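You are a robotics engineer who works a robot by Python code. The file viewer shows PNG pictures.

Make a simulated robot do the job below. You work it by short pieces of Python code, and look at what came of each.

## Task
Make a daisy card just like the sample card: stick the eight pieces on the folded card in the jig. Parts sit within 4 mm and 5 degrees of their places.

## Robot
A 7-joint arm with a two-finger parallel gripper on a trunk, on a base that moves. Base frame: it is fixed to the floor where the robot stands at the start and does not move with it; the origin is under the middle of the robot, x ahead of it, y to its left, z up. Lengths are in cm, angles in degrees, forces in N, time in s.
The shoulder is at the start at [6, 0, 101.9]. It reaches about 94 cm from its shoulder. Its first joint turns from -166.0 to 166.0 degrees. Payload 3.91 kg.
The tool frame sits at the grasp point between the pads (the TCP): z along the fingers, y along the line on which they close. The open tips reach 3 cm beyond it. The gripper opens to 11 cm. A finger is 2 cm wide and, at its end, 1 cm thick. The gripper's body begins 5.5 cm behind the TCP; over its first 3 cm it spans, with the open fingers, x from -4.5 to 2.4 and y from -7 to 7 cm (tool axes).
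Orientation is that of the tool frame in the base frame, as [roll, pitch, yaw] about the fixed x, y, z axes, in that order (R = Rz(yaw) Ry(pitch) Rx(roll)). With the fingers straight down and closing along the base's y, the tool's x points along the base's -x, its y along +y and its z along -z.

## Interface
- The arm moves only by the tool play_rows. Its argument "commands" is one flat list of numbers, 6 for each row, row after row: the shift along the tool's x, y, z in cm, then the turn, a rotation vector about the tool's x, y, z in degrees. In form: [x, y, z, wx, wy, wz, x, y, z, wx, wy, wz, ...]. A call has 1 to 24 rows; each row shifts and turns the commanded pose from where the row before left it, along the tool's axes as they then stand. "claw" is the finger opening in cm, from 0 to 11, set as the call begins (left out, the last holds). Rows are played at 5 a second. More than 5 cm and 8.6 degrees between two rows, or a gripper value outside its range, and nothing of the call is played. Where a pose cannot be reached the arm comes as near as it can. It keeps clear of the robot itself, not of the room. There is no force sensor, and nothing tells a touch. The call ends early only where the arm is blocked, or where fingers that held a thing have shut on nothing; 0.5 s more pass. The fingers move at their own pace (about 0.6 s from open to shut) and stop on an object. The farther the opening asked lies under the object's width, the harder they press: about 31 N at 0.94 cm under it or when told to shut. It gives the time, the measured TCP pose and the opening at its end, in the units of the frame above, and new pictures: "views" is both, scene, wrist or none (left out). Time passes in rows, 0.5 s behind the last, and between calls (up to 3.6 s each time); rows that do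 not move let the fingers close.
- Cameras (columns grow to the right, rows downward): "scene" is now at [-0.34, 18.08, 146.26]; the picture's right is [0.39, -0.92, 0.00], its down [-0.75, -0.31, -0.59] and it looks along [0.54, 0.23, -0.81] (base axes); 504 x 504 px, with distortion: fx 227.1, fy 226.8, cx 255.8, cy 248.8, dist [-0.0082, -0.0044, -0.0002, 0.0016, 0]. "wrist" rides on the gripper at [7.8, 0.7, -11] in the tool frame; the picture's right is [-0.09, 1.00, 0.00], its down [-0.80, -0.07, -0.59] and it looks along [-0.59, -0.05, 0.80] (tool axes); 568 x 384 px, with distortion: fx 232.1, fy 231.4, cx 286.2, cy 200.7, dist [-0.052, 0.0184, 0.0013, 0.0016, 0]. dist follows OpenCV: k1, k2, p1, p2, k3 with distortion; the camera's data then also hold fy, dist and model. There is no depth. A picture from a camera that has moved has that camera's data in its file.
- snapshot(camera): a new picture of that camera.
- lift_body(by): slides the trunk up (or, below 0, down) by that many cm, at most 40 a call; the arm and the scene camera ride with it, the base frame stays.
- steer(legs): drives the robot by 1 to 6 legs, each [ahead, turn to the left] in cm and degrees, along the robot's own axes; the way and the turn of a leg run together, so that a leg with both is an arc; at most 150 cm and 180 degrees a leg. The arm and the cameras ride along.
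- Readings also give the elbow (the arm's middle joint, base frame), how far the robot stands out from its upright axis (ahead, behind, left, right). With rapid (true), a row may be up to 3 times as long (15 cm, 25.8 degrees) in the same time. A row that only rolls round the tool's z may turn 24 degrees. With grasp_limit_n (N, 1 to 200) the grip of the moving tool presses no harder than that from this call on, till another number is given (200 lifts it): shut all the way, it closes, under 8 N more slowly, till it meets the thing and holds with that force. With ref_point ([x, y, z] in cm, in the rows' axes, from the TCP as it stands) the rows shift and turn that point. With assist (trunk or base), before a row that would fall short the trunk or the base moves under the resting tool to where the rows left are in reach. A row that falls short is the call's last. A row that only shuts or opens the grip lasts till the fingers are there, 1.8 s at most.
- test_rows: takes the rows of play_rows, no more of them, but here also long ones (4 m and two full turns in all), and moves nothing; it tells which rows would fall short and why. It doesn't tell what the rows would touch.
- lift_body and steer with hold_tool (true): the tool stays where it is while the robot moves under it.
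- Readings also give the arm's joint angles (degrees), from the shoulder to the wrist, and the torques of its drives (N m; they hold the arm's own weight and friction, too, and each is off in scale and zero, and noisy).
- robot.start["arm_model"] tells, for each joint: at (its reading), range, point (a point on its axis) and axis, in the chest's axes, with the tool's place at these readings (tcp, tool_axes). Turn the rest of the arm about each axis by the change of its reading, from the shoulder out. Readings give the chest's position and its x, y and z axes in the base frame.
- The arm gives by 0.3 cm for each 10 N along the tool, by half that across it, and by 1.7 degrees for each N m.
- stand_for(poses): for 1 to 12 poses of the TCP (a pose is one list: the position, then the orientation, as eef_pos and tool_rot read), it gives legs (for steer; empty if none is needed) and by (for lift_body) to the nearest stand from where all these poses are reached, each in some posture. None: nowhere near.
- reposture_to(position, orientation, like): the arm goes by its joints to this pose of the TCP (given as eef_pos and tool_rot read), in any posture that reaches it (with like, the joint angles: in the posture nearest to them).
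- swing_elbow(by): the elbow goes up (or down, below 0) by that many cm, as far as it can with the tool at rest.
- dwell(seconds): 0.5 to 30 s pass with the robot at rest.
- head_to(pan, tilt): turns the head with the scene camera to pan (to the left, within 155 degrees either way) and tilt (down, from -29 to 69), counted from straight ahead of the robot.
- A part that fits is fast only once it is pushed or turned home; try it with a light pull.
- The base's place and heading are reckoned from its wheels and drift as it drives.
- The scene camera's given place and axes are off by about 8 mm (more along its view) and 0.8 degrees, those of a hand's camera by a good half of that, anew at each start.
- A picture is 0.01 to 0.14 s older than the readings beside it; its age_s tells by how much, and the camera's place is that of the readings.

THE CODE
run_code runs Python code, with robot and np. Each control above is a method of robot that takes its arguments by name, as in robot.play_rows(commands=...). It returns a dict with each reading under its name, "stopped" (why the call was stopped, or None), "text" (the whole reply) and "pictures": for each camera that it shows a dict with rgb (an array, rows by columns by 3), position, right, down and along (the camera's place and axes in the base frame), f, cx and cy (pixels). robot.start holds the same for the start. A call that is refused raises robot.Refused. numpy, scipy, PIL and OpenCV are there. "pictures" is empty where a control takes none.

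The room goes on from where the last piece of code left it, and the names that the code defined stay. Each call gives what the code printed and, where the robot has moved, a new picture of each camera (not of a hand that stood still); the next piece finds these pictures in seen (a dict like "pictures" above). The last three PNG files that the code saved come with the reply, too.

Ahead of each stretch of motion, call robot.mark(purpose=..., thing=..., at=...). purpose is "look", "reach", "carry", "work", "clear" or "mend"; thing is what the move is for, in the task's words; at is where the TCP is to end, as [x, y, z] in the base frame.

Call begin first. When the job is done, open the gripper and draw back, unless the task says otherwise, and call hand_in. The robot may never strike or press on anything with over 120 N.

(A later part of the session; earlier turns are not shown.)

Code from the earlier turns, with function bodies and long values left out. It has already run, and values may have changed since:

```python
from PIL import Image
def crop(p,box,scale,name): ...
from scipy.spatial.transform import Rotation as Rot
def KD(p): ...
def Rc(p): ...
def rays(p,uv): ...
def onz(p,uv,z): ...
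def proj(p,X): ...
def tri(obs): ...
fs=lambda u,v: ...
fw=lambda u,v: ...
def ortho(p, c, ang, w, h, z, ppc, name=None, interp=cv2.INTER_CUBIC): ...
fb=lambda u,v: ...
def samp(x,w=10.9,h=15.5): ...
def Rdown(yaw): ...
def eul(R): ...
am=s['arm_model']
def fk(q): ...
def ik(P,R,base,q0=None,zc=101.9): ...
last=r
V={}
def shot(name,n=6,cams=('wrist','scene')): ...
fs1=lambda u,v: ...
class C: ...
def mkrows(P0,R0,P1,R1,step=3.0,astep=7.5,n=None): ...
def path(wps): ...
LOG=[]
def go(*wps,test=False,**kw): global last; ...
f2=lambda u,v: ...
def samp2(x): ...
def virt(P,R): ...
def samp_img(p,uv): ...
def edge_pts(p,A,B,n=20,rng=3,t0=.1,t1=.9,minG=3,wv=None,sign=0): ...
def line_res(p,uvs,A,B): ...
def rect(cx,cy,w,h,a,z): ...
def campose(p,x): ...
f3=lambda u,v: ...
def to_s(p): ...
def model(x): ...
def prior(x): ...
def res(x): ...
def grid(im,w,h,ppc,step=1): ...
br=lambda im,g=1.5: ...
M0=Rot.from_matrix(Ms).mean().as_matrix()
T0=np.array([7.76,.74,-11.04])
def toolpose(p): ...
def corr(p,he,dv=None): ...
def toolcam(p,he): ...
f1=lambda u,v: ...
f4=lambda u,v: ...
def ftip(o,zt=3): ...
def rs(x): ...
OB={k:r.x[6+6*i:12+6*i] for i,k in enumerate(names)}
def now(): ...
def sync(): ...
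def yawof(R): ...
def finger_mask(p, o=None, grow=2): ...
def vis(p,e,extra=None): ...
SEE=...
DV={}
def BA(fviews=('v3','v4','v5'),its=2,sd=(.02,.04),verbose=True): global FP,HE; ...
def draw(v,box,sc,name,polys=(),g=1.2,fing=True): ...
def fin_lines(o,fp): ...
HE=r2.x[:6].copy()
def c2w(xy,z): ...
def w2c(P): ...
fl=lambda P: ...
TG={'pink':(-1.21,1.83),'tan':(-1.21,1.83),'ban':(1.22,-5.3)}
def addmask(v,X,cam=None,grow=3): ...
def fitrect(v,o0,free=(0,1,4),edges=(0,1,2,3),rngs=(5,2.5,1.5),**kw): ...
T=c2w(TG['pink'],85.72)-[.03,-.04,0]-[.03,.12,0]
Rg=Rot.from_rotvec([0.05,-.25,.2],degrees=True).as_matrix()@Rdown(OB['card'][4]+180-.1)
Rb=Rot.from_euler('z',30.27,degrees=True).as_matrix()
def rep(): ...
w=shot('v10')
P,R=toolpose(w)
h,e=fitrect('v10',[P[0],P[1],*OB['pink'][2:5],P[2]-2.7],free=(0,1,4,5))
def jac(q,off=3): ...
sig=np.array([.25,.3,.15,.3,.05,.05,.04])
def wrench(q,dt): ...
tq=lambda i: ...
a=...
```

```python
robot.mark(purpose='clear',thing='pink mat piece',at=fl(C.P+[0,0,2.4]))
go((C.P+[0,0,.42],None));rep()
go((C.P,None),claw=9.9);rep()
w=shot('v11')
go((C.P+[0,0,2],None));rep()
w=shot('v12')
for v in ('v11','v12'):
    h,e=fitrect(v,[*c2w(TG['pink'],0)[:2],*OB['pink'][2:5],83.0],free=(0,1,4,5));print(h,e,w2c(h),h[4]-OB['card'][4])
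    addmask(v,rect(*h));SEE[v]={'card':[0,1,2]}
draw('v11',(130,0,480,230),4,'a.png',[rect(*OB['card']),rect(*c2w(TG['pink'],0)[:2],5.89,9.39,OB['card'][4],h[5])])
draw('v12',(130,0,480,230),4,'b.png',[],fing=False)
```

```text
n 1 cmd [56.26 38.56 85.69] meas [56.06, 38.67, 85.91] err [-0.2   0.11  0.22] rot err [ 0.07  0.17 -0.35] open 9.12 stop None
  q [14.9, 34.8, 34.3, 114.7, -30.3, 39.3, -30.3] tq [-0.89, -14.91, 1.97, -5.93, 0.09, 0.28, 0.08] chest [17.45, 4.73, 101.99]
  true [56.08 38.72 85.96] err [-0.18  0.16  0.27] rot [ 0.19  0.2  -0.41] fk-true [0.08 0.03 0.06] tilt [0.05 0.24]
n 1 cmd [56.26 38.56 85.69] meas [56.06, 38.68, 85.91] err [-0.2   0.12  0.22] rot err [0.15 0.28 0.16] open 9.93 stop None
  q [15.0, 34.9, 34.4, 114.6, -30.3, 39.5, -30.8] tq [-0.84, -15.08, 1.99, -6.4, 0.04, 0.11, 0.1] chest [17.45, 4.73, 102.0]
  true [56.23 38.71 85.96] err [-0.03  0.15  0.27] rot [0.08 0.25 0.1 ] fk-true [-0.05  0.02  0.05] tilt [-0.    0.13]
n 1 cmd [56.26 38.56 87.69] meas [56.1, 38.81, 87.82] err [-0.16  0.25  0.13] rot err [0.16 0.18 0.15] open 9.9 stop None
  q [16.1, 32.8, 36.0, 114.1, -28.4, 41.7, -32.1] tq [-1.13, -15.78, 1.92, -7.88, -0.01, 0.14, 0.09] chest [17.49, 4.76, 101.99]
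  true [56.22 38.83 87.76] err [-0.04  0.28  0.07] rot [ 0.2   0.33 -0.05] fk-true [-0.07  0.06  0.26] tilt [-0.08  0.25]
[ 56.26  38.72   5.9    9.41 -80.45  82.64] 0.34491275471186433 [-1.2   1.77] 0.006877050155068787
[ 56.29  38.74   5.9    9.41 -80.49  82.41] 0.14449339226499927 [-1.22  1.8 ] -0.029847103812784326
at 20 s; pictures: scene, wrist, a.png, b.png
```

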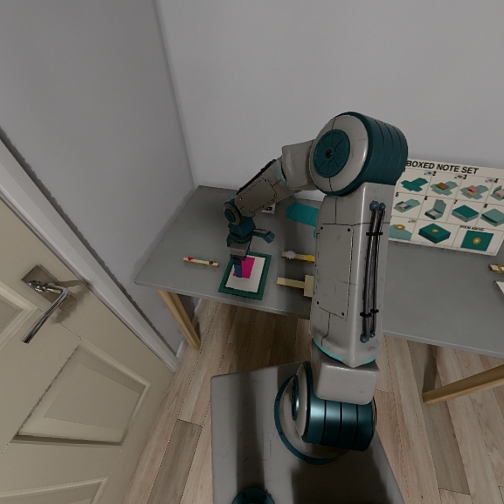

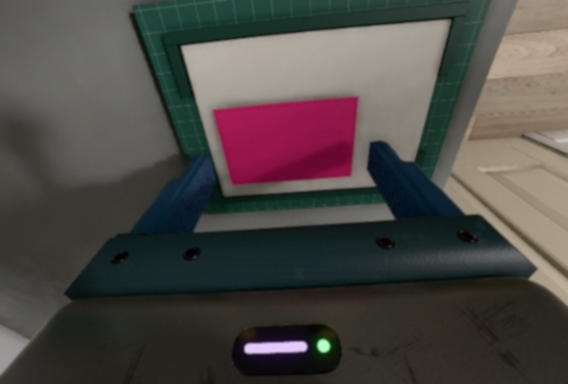

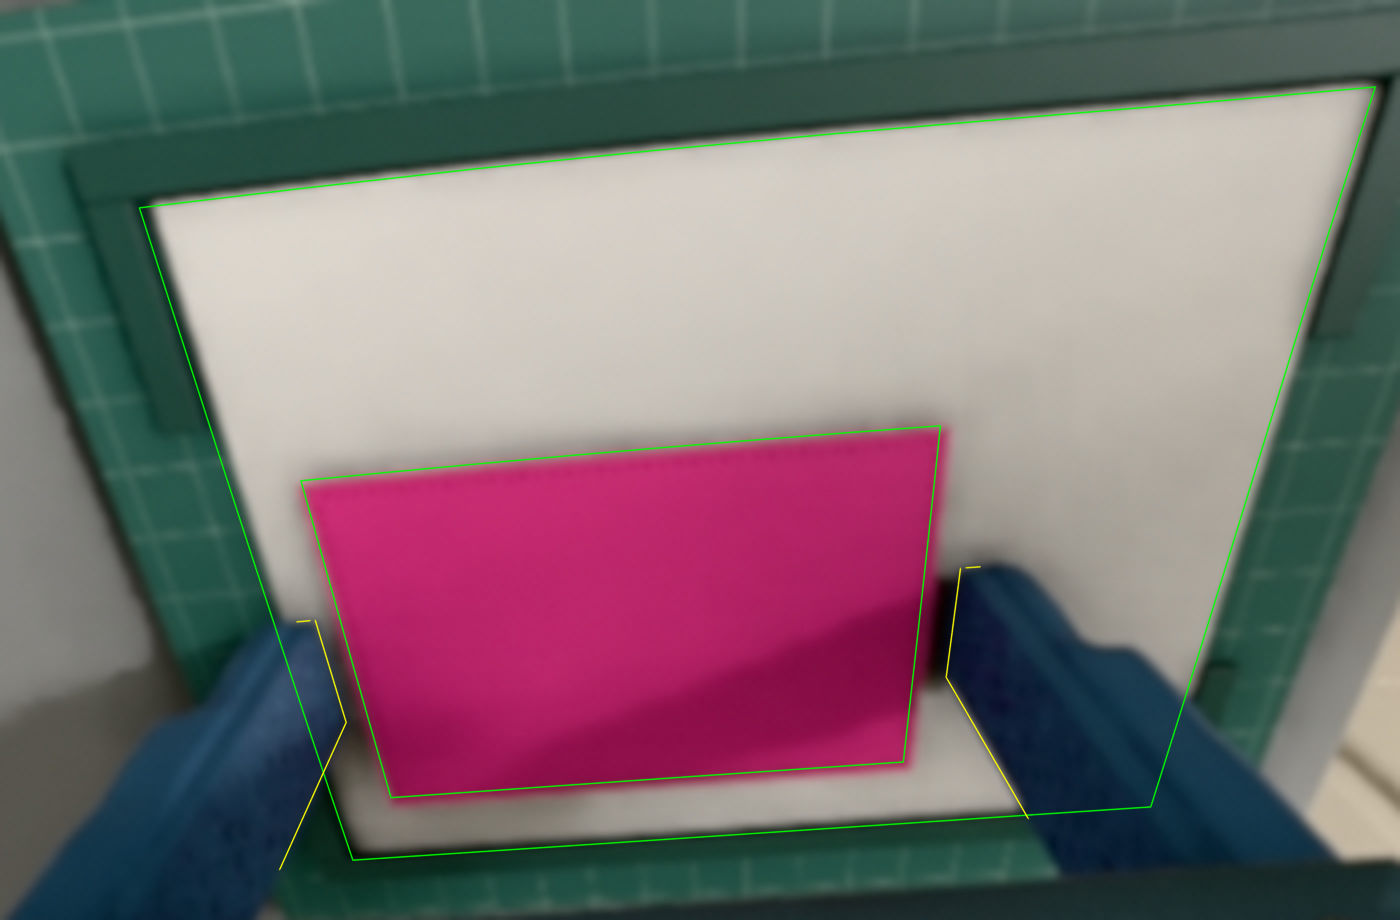

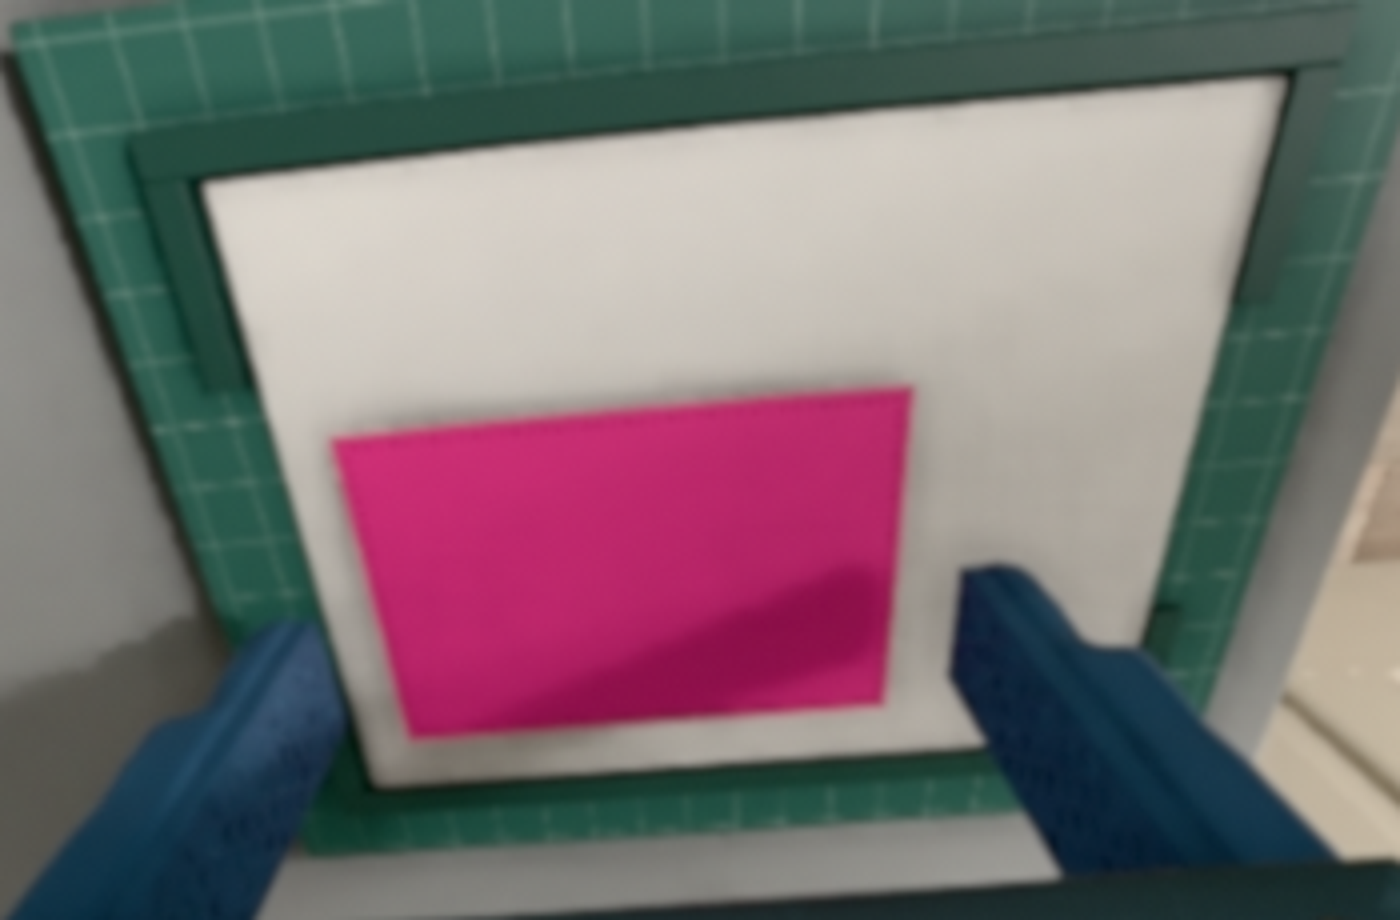

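```python
def campose_tool(p):
    R=Rc(p)@M0.T;return p['position']-R@T0,R
def fkpose(q):
    p,R=fk(q);return Rb@p+[17.46,4.73,102.02],Rb@R
for k in [k for k in V if k[-2:]!='_s']:
    p=V[k];a,Ra=fkpose(p['q']);b,Rb_=campose_tool(p)
    print(k,a,b-a,p['P']-a,Rot.from_matrix(Rb_@Ra.T).as_rotvec(degrees=True),Rot.from_matrix(p['R']@Ra.T).as_rotvec(degrees=True))
def toolpose(p):
    if 'fused' not in p:
        a,Ra=fkpose(p['q']);b,R2=campose_tool(p)
        p['fused']=(.7*a+.15*(b+[.03,.03,.04])+.15*(p['P']+[.1,.08,.1]),Rot.from_matrix([Ra,R2,p['R']]).mean().as_matrix())
    return p['fused']
for k in [k for k in V if k[-2:]!='_s']: toolpose(V[k])
DV.clear()
OB['card2']=OB['card'].copy();OB['card2'][:2]-=[.15,.05]
OB['pink2']=np.array([56.3,38.75,5.75,9.15,-80.5,83.05])
for v in ('v11','v12'):
    V[v].pop('mask');vis(V[v],[]);SEE[v]={'card2':[0,1,2,3],'pink2':[0,1,2,3]}
for v in ('v9','v10'): SEE[v]={'card':[0,1,2,3]}
BA(fviews=('v3','v4','v5','v12'),sd=(.04,.06),its=3)
```

```text
v1 [ 54.42  22.89 112.61] [-0.07  0.   -0.05] [-0.08 -0.12 -0.11] [ 0.06  0.01 -0.19] [ 0.02  0.01 -0.17]
v2 [ 79.03  42.98 100.57] [-0.05 -0.07  0.06] [-0.07 -0.13 -0.01] [ 0.08 -0.06 -0.11] [ 0.03 -0.01 -0.04]
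v3 [85.39 43.49 95.75] [-0.14 -0.04 -0.1 ] [-0.25  0.01 -0.03] [-0.05  0.03  0.18] [-0.04  0.03  0.1 ]
v4 [55.1  22.22 94.17] [-0.03 -0.06 -0.01] [ 0.04 -0.16 -0.15] [-0.01 -0.04  0.03] [0.02 0.04 0.02]
v5 [55.59 22.57 88.12] [ 0.05  0.01 -0.09] [-0.08 -0.05 -0.11] [ 0.02 -0.18  0.07] [-0.   -0.05  0.19]
v6 [55.49 22.74 85.81] [ 0.14 -0.03 -0.15] [-0.06 -0.13 -0.06] [-0.02  0.01 -0.09] [ 0.   -0.02 -0.03]
v7 [55.54 22.74 85.85] [ 0.09 -0.   -0.17] [-0.1  -0.09 -0.09] [-0.01  0.06 -0.05] [ 0.04  0.   -0.01]
v8 [56.37 38.84 88.91] [ 0.06 -0.06 -0.02] [-0.11 -0.08  0.  ] [-0.02  0.08 -0.03] [0.06 0.   0.06]
v9 [56.3  38.72 86.04] [-0.    0.06  0.01] [-0.11 -0.04 -0.19] [ 0.01 -0.01  0.11] [-0.07  0.    0.04]
v10 [56.34 38.78 85.98] [-0.11 -0.01 -0.02] [-0.15 -0.09 -0.16] [-0.11 -0.07  0.05] [-0.1  -0.05  0.08]
v11 [56.18 38.73 86.01] [ 0.05 -0.02 -0.05] [-0.12 -0.05 -0.1 ] [ 0.01 -0.07 -0.  ] [ 0.07 -0.04  0.06]
v12 [56.15 38.89 88.02] [ 0.07 -0.06 -0.26] [-0.05 -0.08 -0.2 ] [-0.02  0.18 -0.08] [-0.06  0.03  0.12]
HE [-0.98 -0.38  0.7  -0.26 -0.09 -0.17] [0.05 0.03 0.09 0.08 0.09 0.06] FP [0.95 0.03 3.  ] rms 0.21206552132198012
card [ 54.75  37.17  10.66  15.03 -80.57  82.73] [0.03 0.05 0.03 0.03 0.08 0.1 ]
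card2 [ 54.56  37.21  10.78  15.18 -80.56  82.57] [0.08 0.16 0.32 0.46 0.09 0.45]
pink [ 55.65  22.59   5.87   9.36 -80.68  83.16] [0.02 0.05 0.02 0.03 0.09 0.1 ]
pink2 [ 56.26  38.58   5.76   9.19 -80.46  83.06] [0.04 0.21 0.17 0.28 0.11 0.44]
tan [ 56.97  14.68   5.08   8.38 -80.46  83.1 ] [0.03 0.05 0.03 0.03 0.12 0.11]
v1 [-0.02  0.02  0.    0.01  0.02 -0.03]
v4 [-0.01  0.02 -0.01 -0.01 -0.01  0.01]
v5 [ 0.01  0.   -0.    0.01 -0.    0.02]
v6 [ 0.04 -0.03 -0.05  0.01  0.01  0.01]
v8 [ 0.08  0.02 -0.    0.01 -0.01 -0.  ]
v9 [-0.02 -0.    0.01  0.    0.   -0.02]
v10 [-0.04 -0.04  0.05  0.01  0.   -0.  ]
v11 [ 0.02  0.02 -0.   -0.01 -0.01  0.01]
v12 [-0.02 -0.02  0.   -0.   -0.   -0.01]
at 20 s; pictures: none, as the robot has not moved
```

```python
def now():
    p=dict(robot.snapshot(camera='wrist')['pictures']['wrist']);p.update(q=last['joint angles'],P=np.array(last['eef_pos']),R=Rot.from_euler('xyz',last['tool_rot'],degrees=True).as_matrix());return toolpose(p)
def rep():
    P,R=now();print('  true',P,'err',P-C.P,'rot',Rot.from_matrix(R@C.R.T).as_rotvec(degrees=True),'fkz',round(fkpose(last['joint angles'])[0][2],2),'tilt',np.degrees(R[:2,2]))
robot.mark(purpose='work',thing='press the pink mat onto the card',at=fl([56.26,38.7,86.1]))
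go(([56.26,38.52,86.5],None,dict(n=4)),claw=0,grasp_limit_n=200);rep();shot('v13')
go(([56.26,38.52,85.2],None,dict(n=3)),([56.26,38.52,85.2],None,dict(n=2)));rep();shot('v14')
print(wrench(last['joint angles'],tq(-1)-tq(-2))[0])
draw('v13',(130,0,480,230),4,'a.png',[rect(*OB['card2']),rect(*OB['pink2'])])
draw('v14',(130,0,480,230),4,'b.png',[rect(*OB['card2']),rect(*OB['pink2'])])
```

```text
n 4 cmd [56.26 38.52 86.5 ] meas [56.03, 38.55, 86.78] err [-0.23  0.03  0.28] rot err [0.16 0.18 0.15] open 0.0 stop None
  q [15.5, 34.0, 34.9, 114.6, -29.5, 40.2, -31.5] tq [-0.85, -15.75, 2.17, -6.88, -0.03, 0.05, 0.14] chest [17.47, 4.75, 102.0]
  true [56.2  38.65 86.77] err [-0.06  0.13  0.27] rot [0.11 0.23 0.12] fkz 86.75 tilt [0.01 0.16]
n 5 cmd [56.26 38.52 85.2 ] meas [56.29, 38.56, 86.12] err [0.03 0.04 0.92] rot err [ 0.2  -0.01  0.15] open 0.0 stop None
  q [15.0, 34.6, 34.2, 114.7, -30.2, 39.3, -31.0] tq [-0.88, -10.28, 0.82, -2.96, 0.04, -0.32, 0.08] chest [17.31, 4.55, 101.9]
  true [56.32 38.65 86.17] err [0.06 0.13 0.97] rot [0.21 0.   0.12] fkz 86.14 tilt [0.25 0.26]
[ 2.46  2.24 14.15 -0.95  0.55 -0.06]
at 22 s; pictures: scene, wrist, a.png, b.png
```

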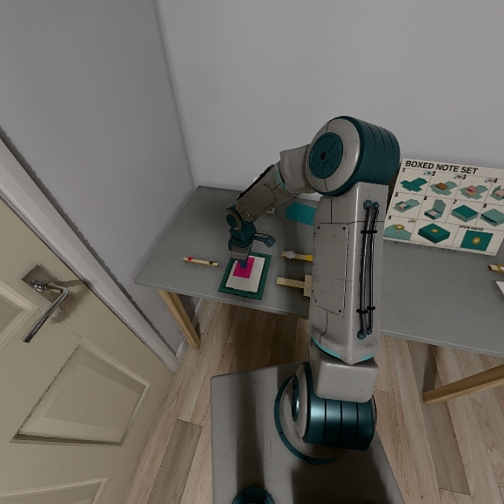

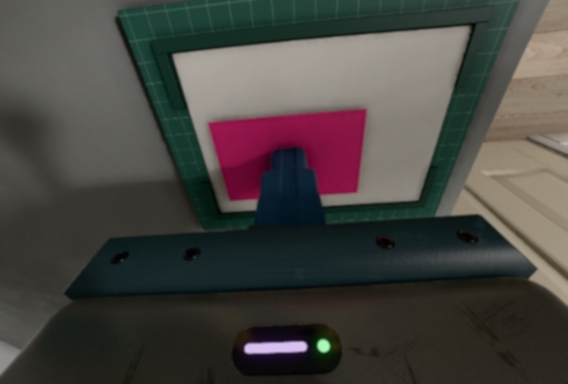

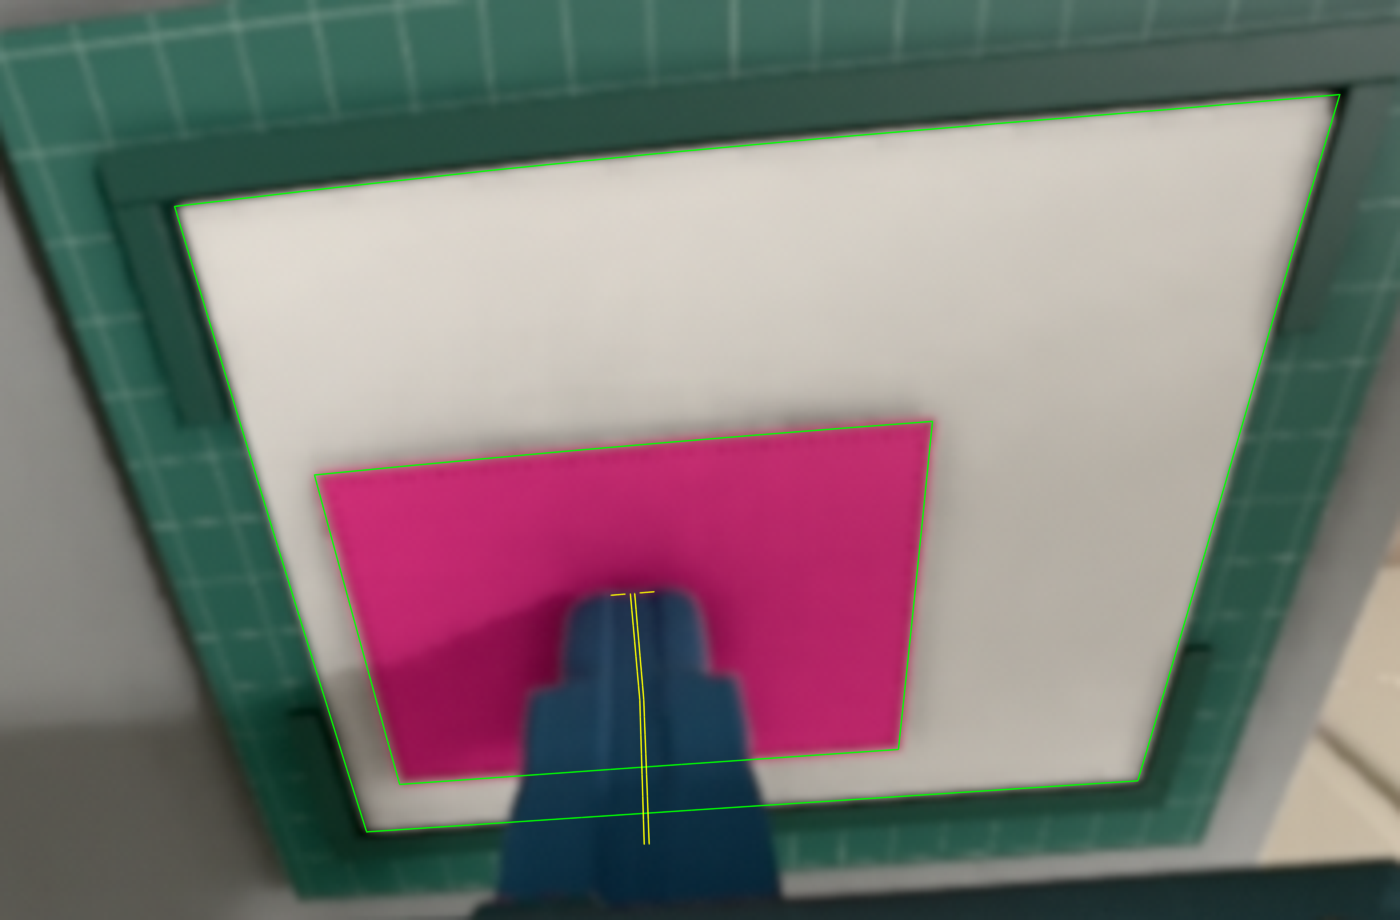

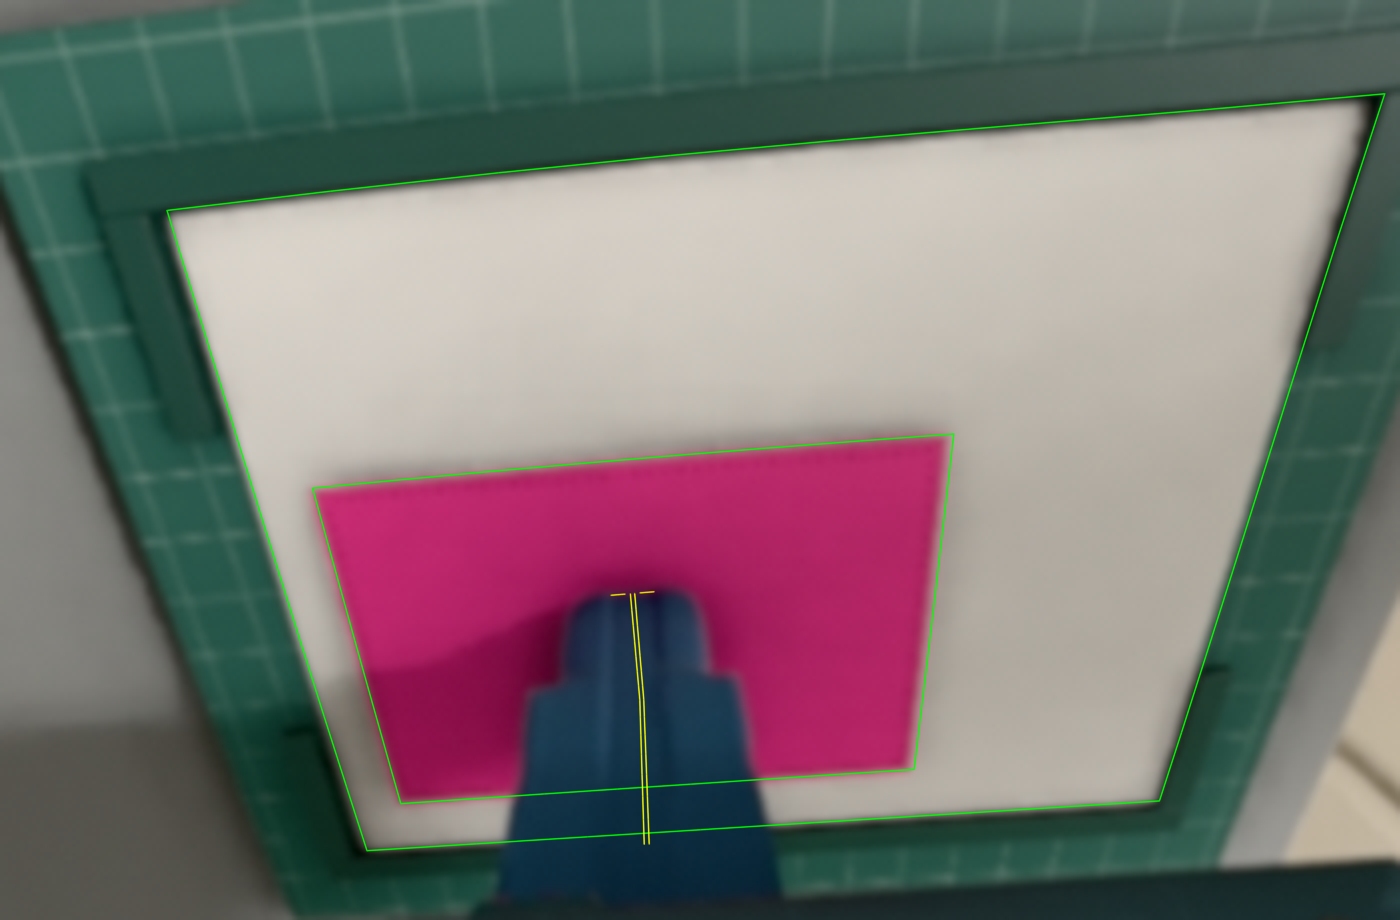

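```python
def relpos(v,name,size,dz,guess,ang=0,edges=(0,1,2,3),cedges=(0,1,2,3)):
    c,e1=fitrect(v,[*OB['card2'][:2],*OB['card'][2:]],free=(0,1,4,5),edges=cedges)
    a=np.radians(c[4]);Rm=np.array([[np.cos(a),-np.sin(a)],[np.sin(a),np.cos(a)]])
    h,e2=fitrect(v,[*(c[:2]+Rm@guess),*size,c[4]+ang,c[5]+dz],free=(0,1,2,3,4),edges=edges)
    print(v,name,'on card',Rm.T@(h[:2]-c[:2]),'ang',round(h[4]-c[4],2),'size',h[2:4],'card',c,round(e1,2),round(e2,2));return c,h
for v in ('v12','v13','v14'): relpos(v,'pink',(5.85,9.35),.18,TG['pink'])
robot.mark(purpose='work',thing='light pull on the pink mat to check that it sticks',at=fl([55.95,38.6,86.15]))
go(([56.26,38.52,85.72],None));rep();print(wrench(last['joint angles'],tq(-1)-tq(-3))[0]);shot('v15')
go(([55.9,38.46,85.72],None,dict(n=2)));rep();print(wrench(last['joint angles'],tq(-1)-tq(-4))[0]);shot('v16')
for v in ('v15','v16'): c,h=relpos(v,'pink',(5.85,9.35),.18,TG['pink'])
a=[np.array(Image.fromarray(br(V[v]['f32'],1.3)).crop((130,10,480,230)).resize((1050,660),Image.BICUBIC)) for v in ('v15','v16') ]
Image.fromarray(np.vstack(a)).save('a.png')
```

```text
v12 pink on card [-1.2   1.89] ang 0.15 size [5.82 9.25] card [ 54.59  37.15  10.66  15.03 -80.59  82.73] 0.09 0.13
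v13 pink on card [-1.2   1.89] ang 0.17 size [5.82 9.26] card [ 54.57  37.13  10.66  15.03 -80.53  82.73] 0.08 0.11
v14 pink on card [-1.2   1.89] ang 0.18 size [5.83 9.25] card [ 54.64  37.22  10.66  15.03 -80.59  82.66] 0.09 0.11
n 1 cmd [56.26 38.52 85.72] meas [56.3, 38.56, 86.13] err [0.04 0.04 0.41] rot err [0.08 0.07 0.15] open 0.0 stop None
  q [15.1, 34.5, 34.3, 114.7, -30.0, 39.5, -31.2] tq [-0.35, -14.77, 1.98, -5.62, 0.07, -0.02, 0.08] chest [17.39, 4.55, 101.87]
  true [56.29 38.62 86.24] err [0.03 0.1  0.52] rot [0.09 0.1  0.17] fkz 86.23 tilt [0.15 0.14]
[ 1.5   2.34  2.08 -0.71  0.15 -0.06]
n 2 cmd [55.9  38.46 85.72] meas [56.03, 38.59, 86.13] err [0.13 0.13 0.41] rot err [ 0.23 -0.21  0.15] open 0.0 stop None
  q [14.9, 34.2, 34.2, 115.1, -30.2, 39.1, -30.8] tq [-2.4, -14.12, 2.55, -2.71, 0.45, 0.48, 0.17] chest [17.43, 4.56, 101.89]
  true [56.14 38.6  86.25] err [0.24 0.14 0.53] rot [ 0.23 -0.17  0.1 ] fkz 86.27 tilt [0.42 0.28]
[ 8.12  3.94  3.89 -0.77  1.11  0.04]
v15 pink on card [-1.21  1.89] ang 0.17 size [5.83 9.26] card [ 54.6   37.18  10.66  15.03 -80.53  82.71] 0.08 0.11
v16 pink on card [-1.21  1.88] ang 0.15 size [5.83 9.27] card [ 54.55  37.17  10.66  15.03 -80.55  82.7 ] 0.1 0.12
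at 24 s; pictures: scene, wrist, a.png
```

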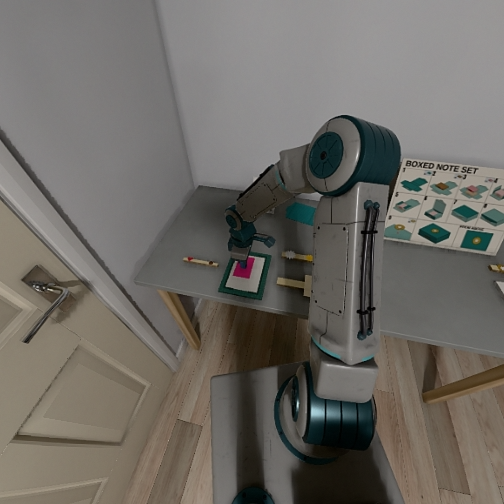

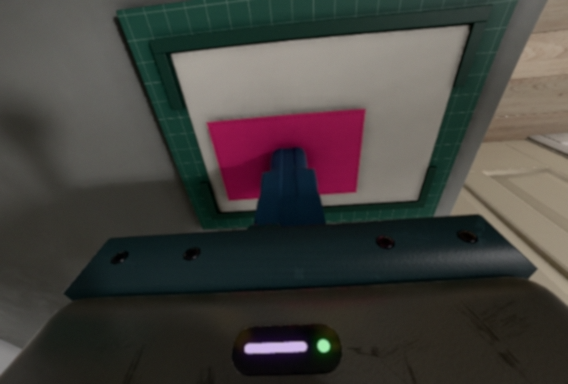

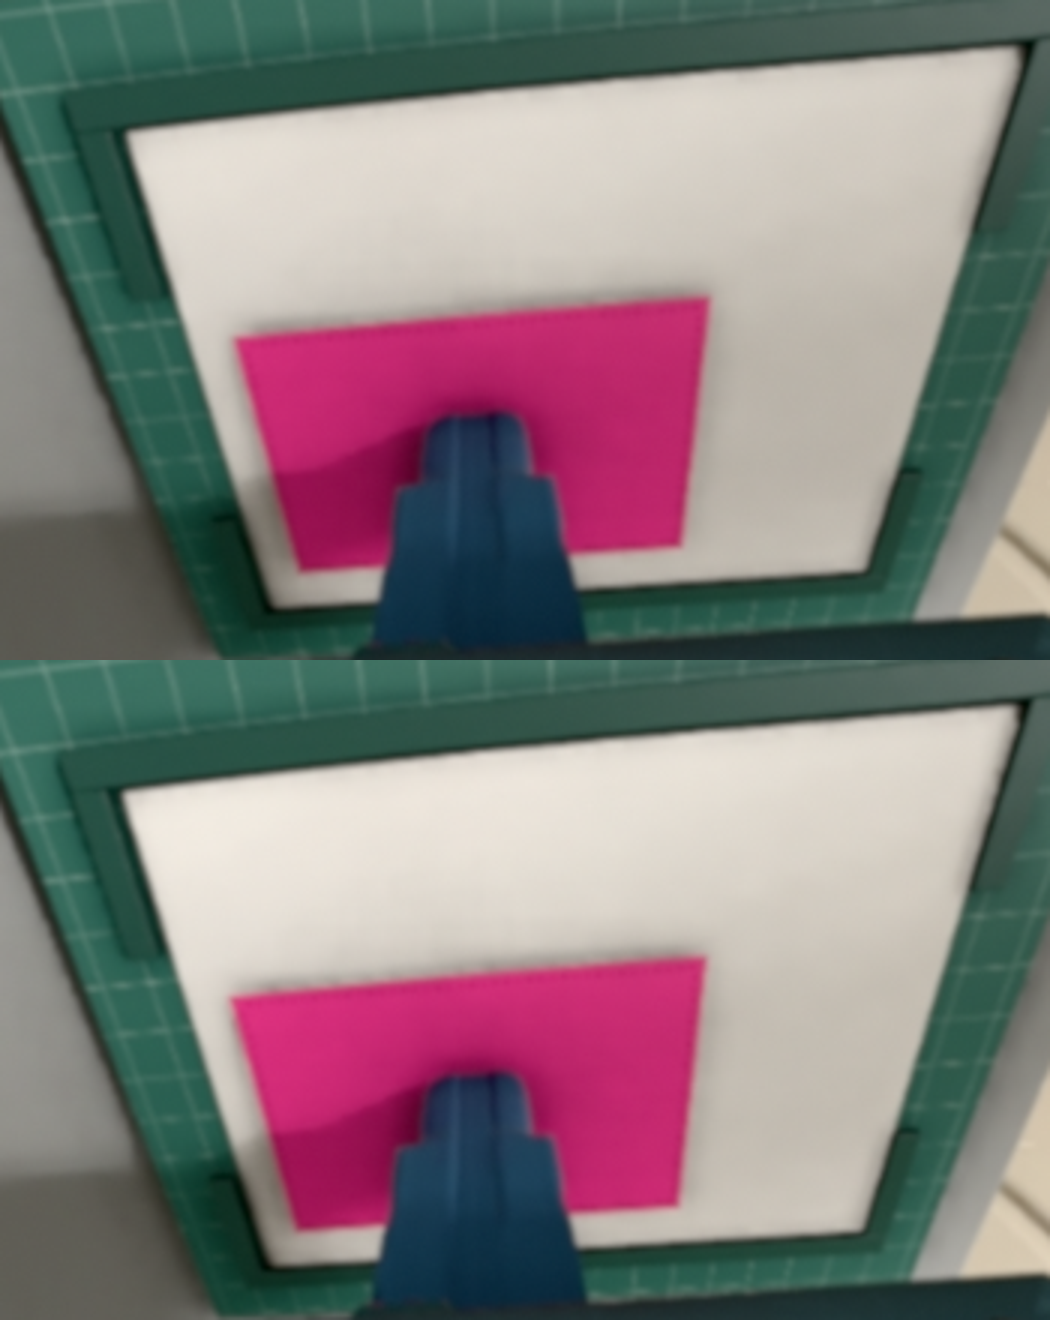

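```python
C.P=C.P+[-.06,.13,.25];C.R=Rot.from_rotvec([.1,.2,.1],degrees=True).as_matrix()@C.R
o=OB['tan'];Rg=Rdown(o[4]+180)
robot.mark(purpose='clear',thing='pink mat piece',at=fl(C.P+[.2,0,1.5]))
go((C.P+[.2,0,1.5],None))
robot.mark(purpose='reach',thing='tan panel piece',at=fl([o[0],o[1],86.0]))
go((C.P+[0,-2.5,1.3],None),([o[0],o[1]+2,88.8],Rg),([o[0],o[1],87.6],Rg),claw=9.8);rep()
w=shot('v17')
h,e=fitrect('v17',o,free=(0,1,4,5));print(h,e)
for v in ('v13','v15'): samp_img(V[v],np.zeros((1,2)));vis(V[v],[]);SEE[v]={'card2':[0,1,2,3],'pink2':[0,1,2,3]}
SEE['v17']={'tan':[0,1,2,3]};BA(fviews=('v3','v4','v5','v12','v17'),sd=(.04,.06))
draw('v17',(130,0,480,230),4,'a.png',[rect(*OB['tan']),rect(*OB['ban'])])
```

```text
n 1 cmd [56.04 38.59 87.47] meas [55.96, 38.41, 87.33] err [-0.08 -0.18 -0.14] rot err [ 0.08 -0.11  0.05] open 0.0 stop None
  q [16.0, 32.8, 35.4, 114.9, -28.6, 40.8, -32.2] tq [-0.52, -15.56, 2.19, -7.63, 0.11, 0.29, 0.09] chest [17.42, 4.57, 101.88]
n 9 cmd [56.97 14.68 87.6 ] meas [56.93, 14.46, 87.6] err [-0.04 -0.22  0.  ] rot err [ 0.53 -0.12 -0.14] open 9.8 stop None
  q [51.3, 20.9, 36.0, 134.3, -23.7, 30.4, -65.7] tq [-1.34, -12.08, 0.93, -6.26, -0.03, 0.25, 0.14] chest [17.42, 4.55, 101.89]
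  true [56.99 14.55 87.64] err [ 0.02 -0.13  0.04] rot [ 0.44 -0.12 -0.11] fkz 87.63 tilt [0.12 0.44]
[ 56.9   14.76   5.08   8.38 -80.56  83.25] 0.25843489890216503
HE [-1.   -0.37  0.69 -0.22 -0.03 -0.16] [0.05 0.02 0.08 0.07 0.07 0.05] FP [0.95 0.03 3.  ] rms 0.20272500905394084
card [ 54.74  37.16  10.65  15.02 -80.58  82.75] [0.03 0.05 0.03 0.03 0.07 0.09]
card2 [ 54.56  37.21  10.77  15.19 -80.55  82.57] [0.07 0.15 0.3  0.42 0.07 0.41]
pink [ 55.64  22.58   5.85   9.33 -80.69  83.24] [0.02 0.04 0.02 0.03 0.09 0.09]
pink2 [ 56.25  38.63   5.81   9.25 -80.4   82.94] [0.03 0.19 0.16 0.26 0.08 0.4 ]
tan [ 56.95  14.68   5.09   8.33 -80.5   83.23] [0.02 0.05 0.02 0.03 0.1  0.09]
v1 [-0.01  0.03  0.    0.03  0.01 -0.02]
v4 [-0.03  0.04 -0.01 -0.   -0.    0.  ]
v5 [-0.    0.02  0.02  0.01  0.    0.01]
v6 [ 0.03 -0.01 -0.02  0.    0.01 -0.  ]
v8 [ 0.07  0.01 -0.    0.01 -0.01  0.  ]
v9 [-0.03 -0.01  0.02  0.    0.   -0.02]
v10 [-0.05 -0.04  0.05  0.01  0.   -0.  ]
v11 [ 0.02  0.02 -0.01 -0.   -0.    0.02]
v12 [-0.02 -0.01 -0.   -0.   -0.    0.01]
v13 [ 0.02  0.02 -0.    0.   -0.01 -0.01]
v15 [-0.02 -0.03  0.01 -0.   -0.01 -0.02]
v17 [ 0.04 -0.05 -0.08 -0.01 -0.01  0.01]
at 26 s; pictures: scene, wrist, a.png
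```

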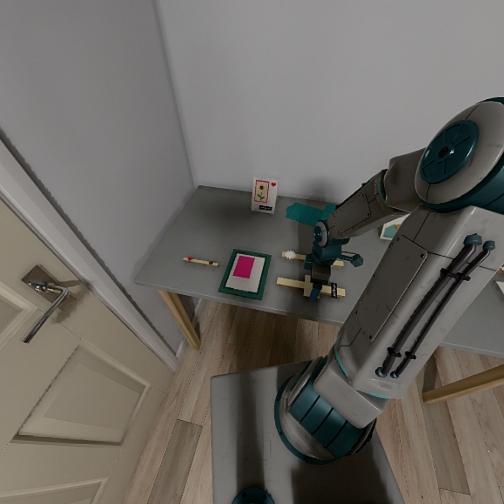

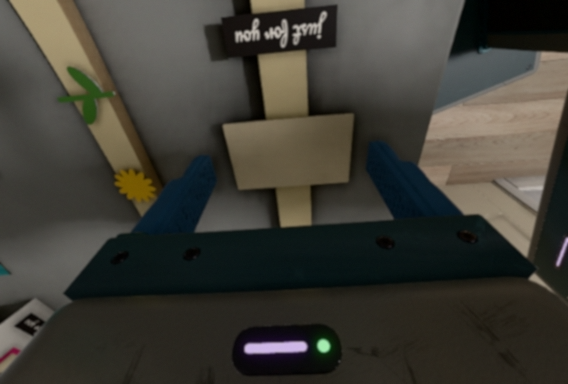

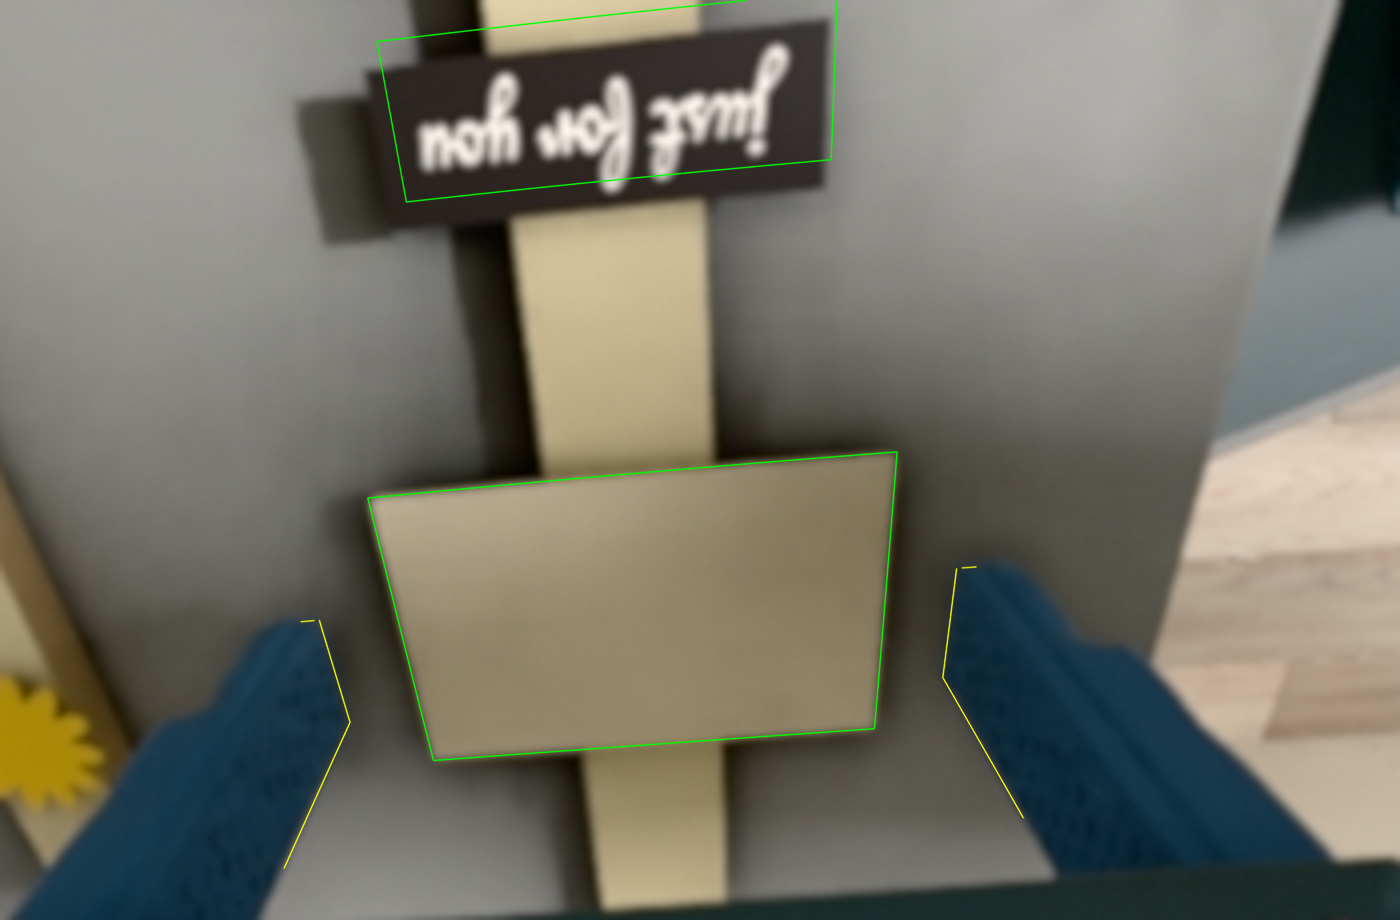

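```python
def off():
    P,R=now();return P-C.P
o=OB['tan'];Rg=Rot.from_rotvec([-.2,.1,.1],degrees=True).as_matrix()@Rdown(o[4]+180)
G=np.array([o[0]-.04,o[1]+.03,86.1])-off()
go((G,Rg,dict(n=3)));rep()
go((C.P,None),claw=7.3,grasp_limit_n=7);rep()
w=shot('v18');P,R=toolpose(w)
h,e=fitrect('v18',o,free=(0,1,4,5));print(h,e,R.T@(h[[0,1,5]]-P))
draw('v18',(130,0,480,230),4,'a.png',[rect(*h)])
```

```text
n 3 cmd [56.88 14.84 86.06] meas [56.78, 14.9, 85.95] err [-0.1   0.06 -0.11] rot err [ 0.04 -0.33 -0.3 ] open 9.8 stop None
  q [47.7, 22.8, 33.0, 134.8, -27.1, 28.2, -61.7] tq [-0.63, -12.35, 1.12, -6.31, 0.07, 0.28, 0.08] chest [17.41, 4.56, 101.89]
  true [56.86 14.85 86.12] err [-0.03  0.    0.06] rot [ 0.02 -0.38 -0.27] fkz 86.13 tilt [ 0.28 -0.18]
n 1 cmd [56.88 14.84 86.06] meas [56.81, 14.92, 85.91] err [-0.07  0.08 -0.15] rot err [-0.11 -0.05 -0.2 ] open 8.11 stop None
  q [47.6, 23.0, 33.0, 134.6, -27.1, 28.6, -61.7] tq [-0.7, -12.86, 1.16, -5.77, 0.04, 0.15, 0.09] chest [17.41, 4.57, 101.89]
  true [56.87 14.85 86.05] err [-0.02  0.01 -0.  ] rot [-0.13 -0.06 -0.2 ] fkz 86.09 tilt [-0.04 -0.33]
[ 56.91  14.74   5.09   8.33 -80.5   83.29] 0.21174592574587703 [ 0.11 -0.03  2.77]
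at 29 s; pictures: scene, wrist, a.png
```

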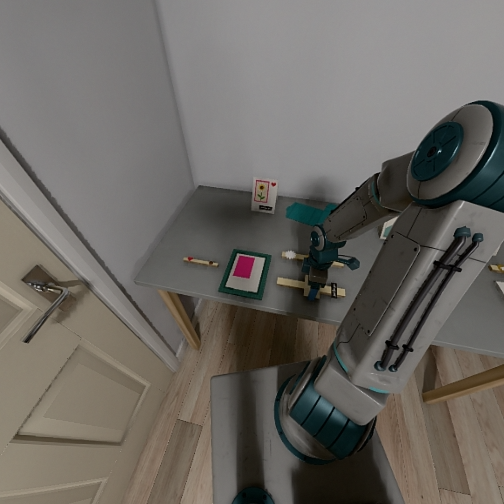

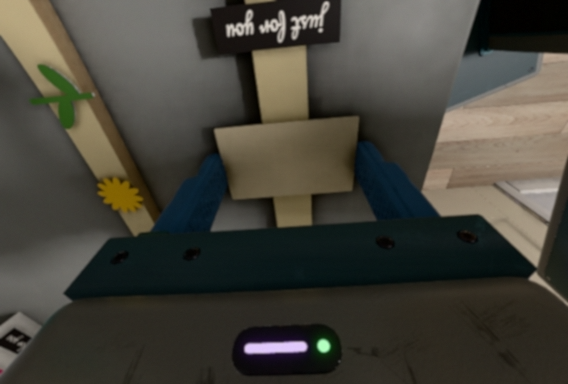

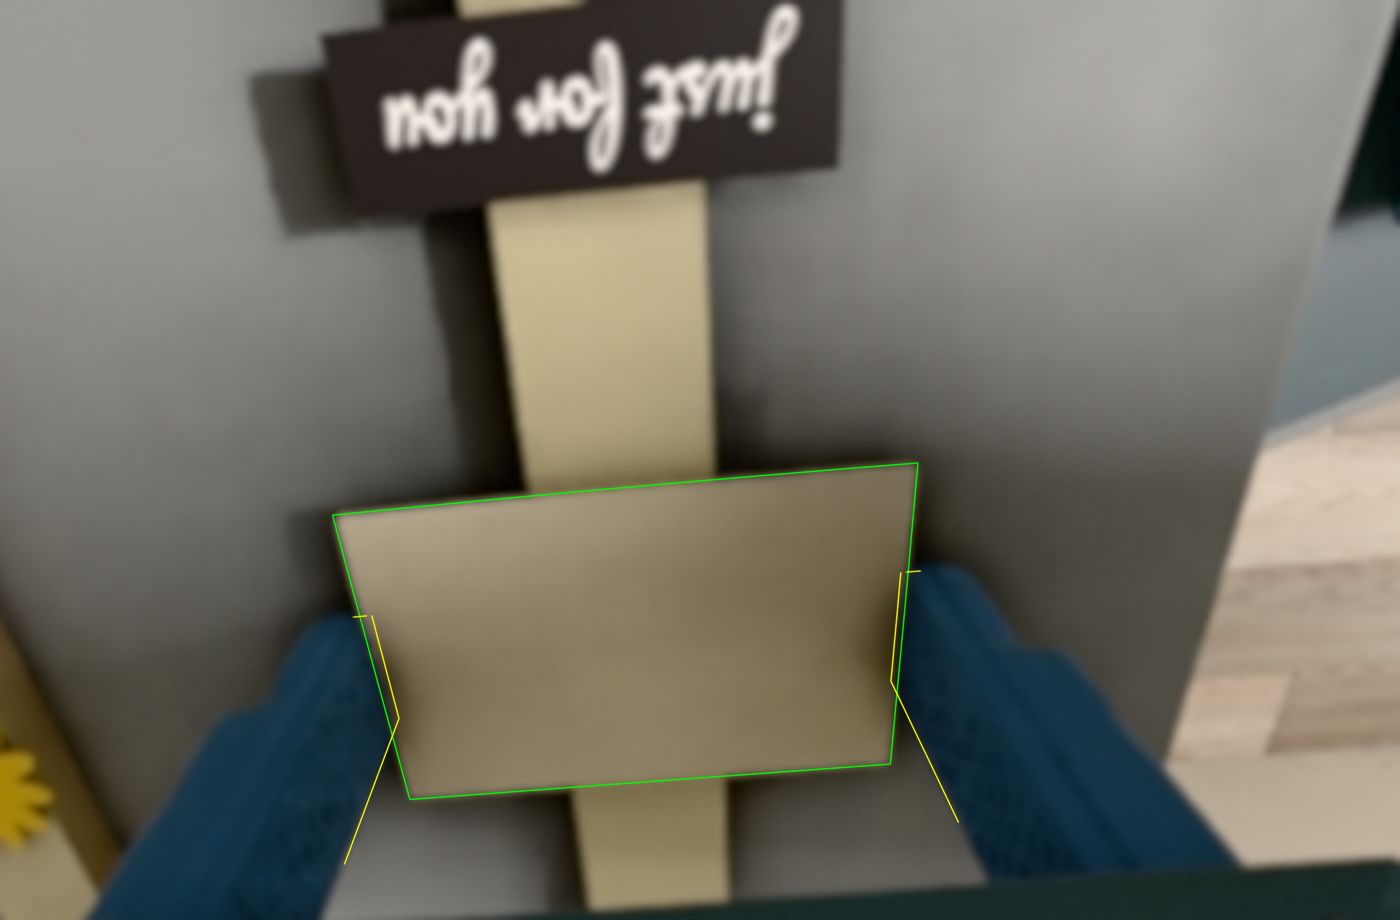

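```python
CARD=np.array([54.57,37.15,10.66,15.03,-80.56,82.73])
def c2w(xy,z,o=None):
    o=CARD if o is None else o;a=np.radians(o[4]);return np.array([o[0]+xy[0]*np.cos(a)-xy[1]*np.sin(a),o[1]+xy[0]*np.sin(a)+xy[1]*np.cos(a),z])
def w2c(P,o=None):
    o=CARD if o is None else o;a=np.radians(o[4]);d=np.array(P)[...,:2]-o[:2];return np.stack([d@[np.cos(a),np.sin(a)],d@[-np.sin(a),np.cos(a)]],-1)
TG['tan']=(-1.21,1.86)
Rg=Rdown(CARD[4]+180);T=c2w(TG['tan'],87.1)-Rg@[.11,-.03,0]
robot.mark(purpose='carry',thing='tan panel piece',at=fl([T[0],T[1],86.3]))
P0=C.P.copy()
go((P0+[0,0,1],None),(P0+[0,1.5,2.6],None),(T+[0,-2,1.5],Rg),(T,Rg));rep()
w=shot('v19');P,R=toolpose(w)
h,e=fitrect('v19',[P[0],P[1],*OB['tan'][2:4],yawof(R)-180,P[2]-2.77],free=(0,1,2,3,4));print(h,e,R.T@(h[[0,1,5]]-P))
c,e=fitrect('v19',CARD,free=(0,1,4,5));print(c,e,'on card',w2c(h,c),h[4]-c[4],'tcp above card',P[2]-c[5])
draw('v19',(130,0,480,230),4,'a.png',[rect(*h),rect(*c)])
```

```text
n 10 cmd [56.16 38.75 87.1 ] meas [56.06, 38.57, 87.09] err [-0.1  -0.18 -0.01] rot err [ 0.41 -0.03 -0.14] open 8.11 stop None
  q [15.5, 33.2, 34.7, 114.5, -28.4, 40.5, -32.1] tq [-0.32, -16.21, 2.26, -7.2, 0.05, 0.08, 0.1] chest [17.4, 4.56, 101.91]
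  true [56.25 38.64 87.28] err [ 0.1  -0.11  0.18] rot [ 0.37 -0.06 -0.15] fkz 87.31 tilt [0.06 0.37]
[ 56.29  38.74   5.47   8.29 -80.56  84.51] 0.12376418726312043 [-0.07 -0.04  2.77]
[ 54.63  37.17  10.66  15.03 -80.53  82.72] 0.08092272571689252 on card [-1.27  1.9 ] -0.03221807792802167 tcp above card 4.562028558482979
at 31 s; pictures: scene, wrist, a.png
```

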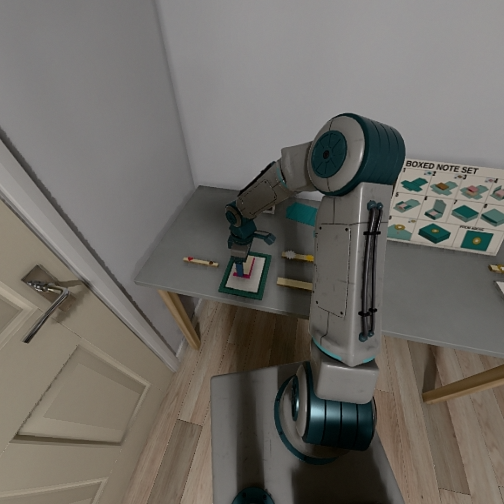

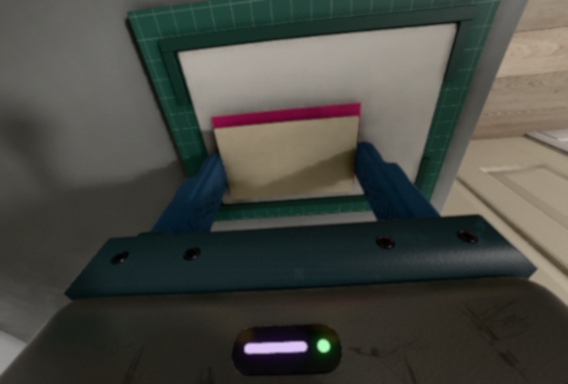

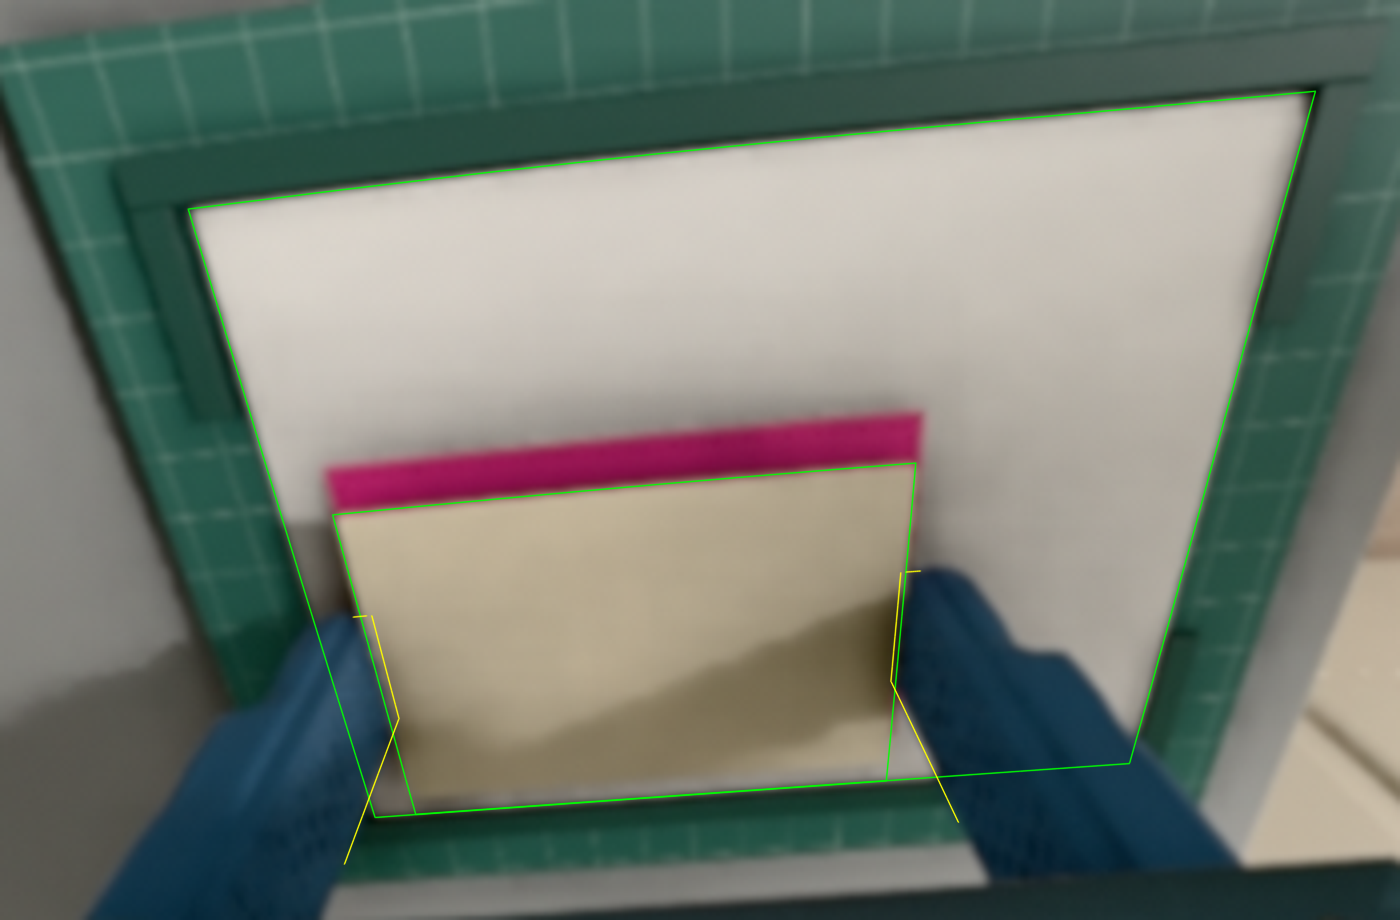

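```python
def dc(dx,dy,dz=0): return c2w((dx,dy),dz)-c2w((0,0),0)
go((C.P+dc(-.11,-.03,-.95),None,dict(n=3)));rep()
w=shot('v20');P,R=toolpose(w)
h,e=fitrect('v20',[*(P+R@[.11,-.03,2.77])[:2],*OB['tan'][2:4],yawof(R)-180,P[2]-2.77],free=(0,1,2,3,4),rngs=(2,1.5));print(h,e,R.T@(h[[0,1,5]]-P))
c,e=fitrect('v20',CARD,free=(0,1,4,5));print(c,e,'on card',w2c(h,c),h[4]-c[4],'tcp above card',P[2]-c[5])
draw('v20',(130,0,480,230),4,'a.png',[rect(*h),rect(*c)])
```

```text
n 3 cmd [56.11 38.86 86.15] meas [56.11, 38.74, 86.16] err [-0.   -0.12  0.01] rot err [-0.07 -0.21 -0.04] open 8.11 stop None
  q [14.2, 34.2, 33.6, 114.7, -29.5, 39.5, -30.9] tq [-0.73, -16.74, 1.75, -7.0, -0.04, 0.31, 0.12] chest [17.4, 4.6, 101.91]
  true [56.12 38.78 86.3 ] err [ 0.   -0.07  0.15] rot [-0.02 -0.18 -0.1 ] fkz 86.3 tilt [ 0.18 -0.02]
[ 56.17  38.68   5.09   8.33 -80.48  83.53] 0.14322369390872158 [ 0.11 -0.03  2.77]
[ 54.63  37.15  10.66  15.03 -80.56  82.73] 0.06665802659820931 on card [-1.25  1.77] 0.08462937081675648 tcp above card 3.5735846733242624
at 32 s; pictures: scene, wrist, a.png
```

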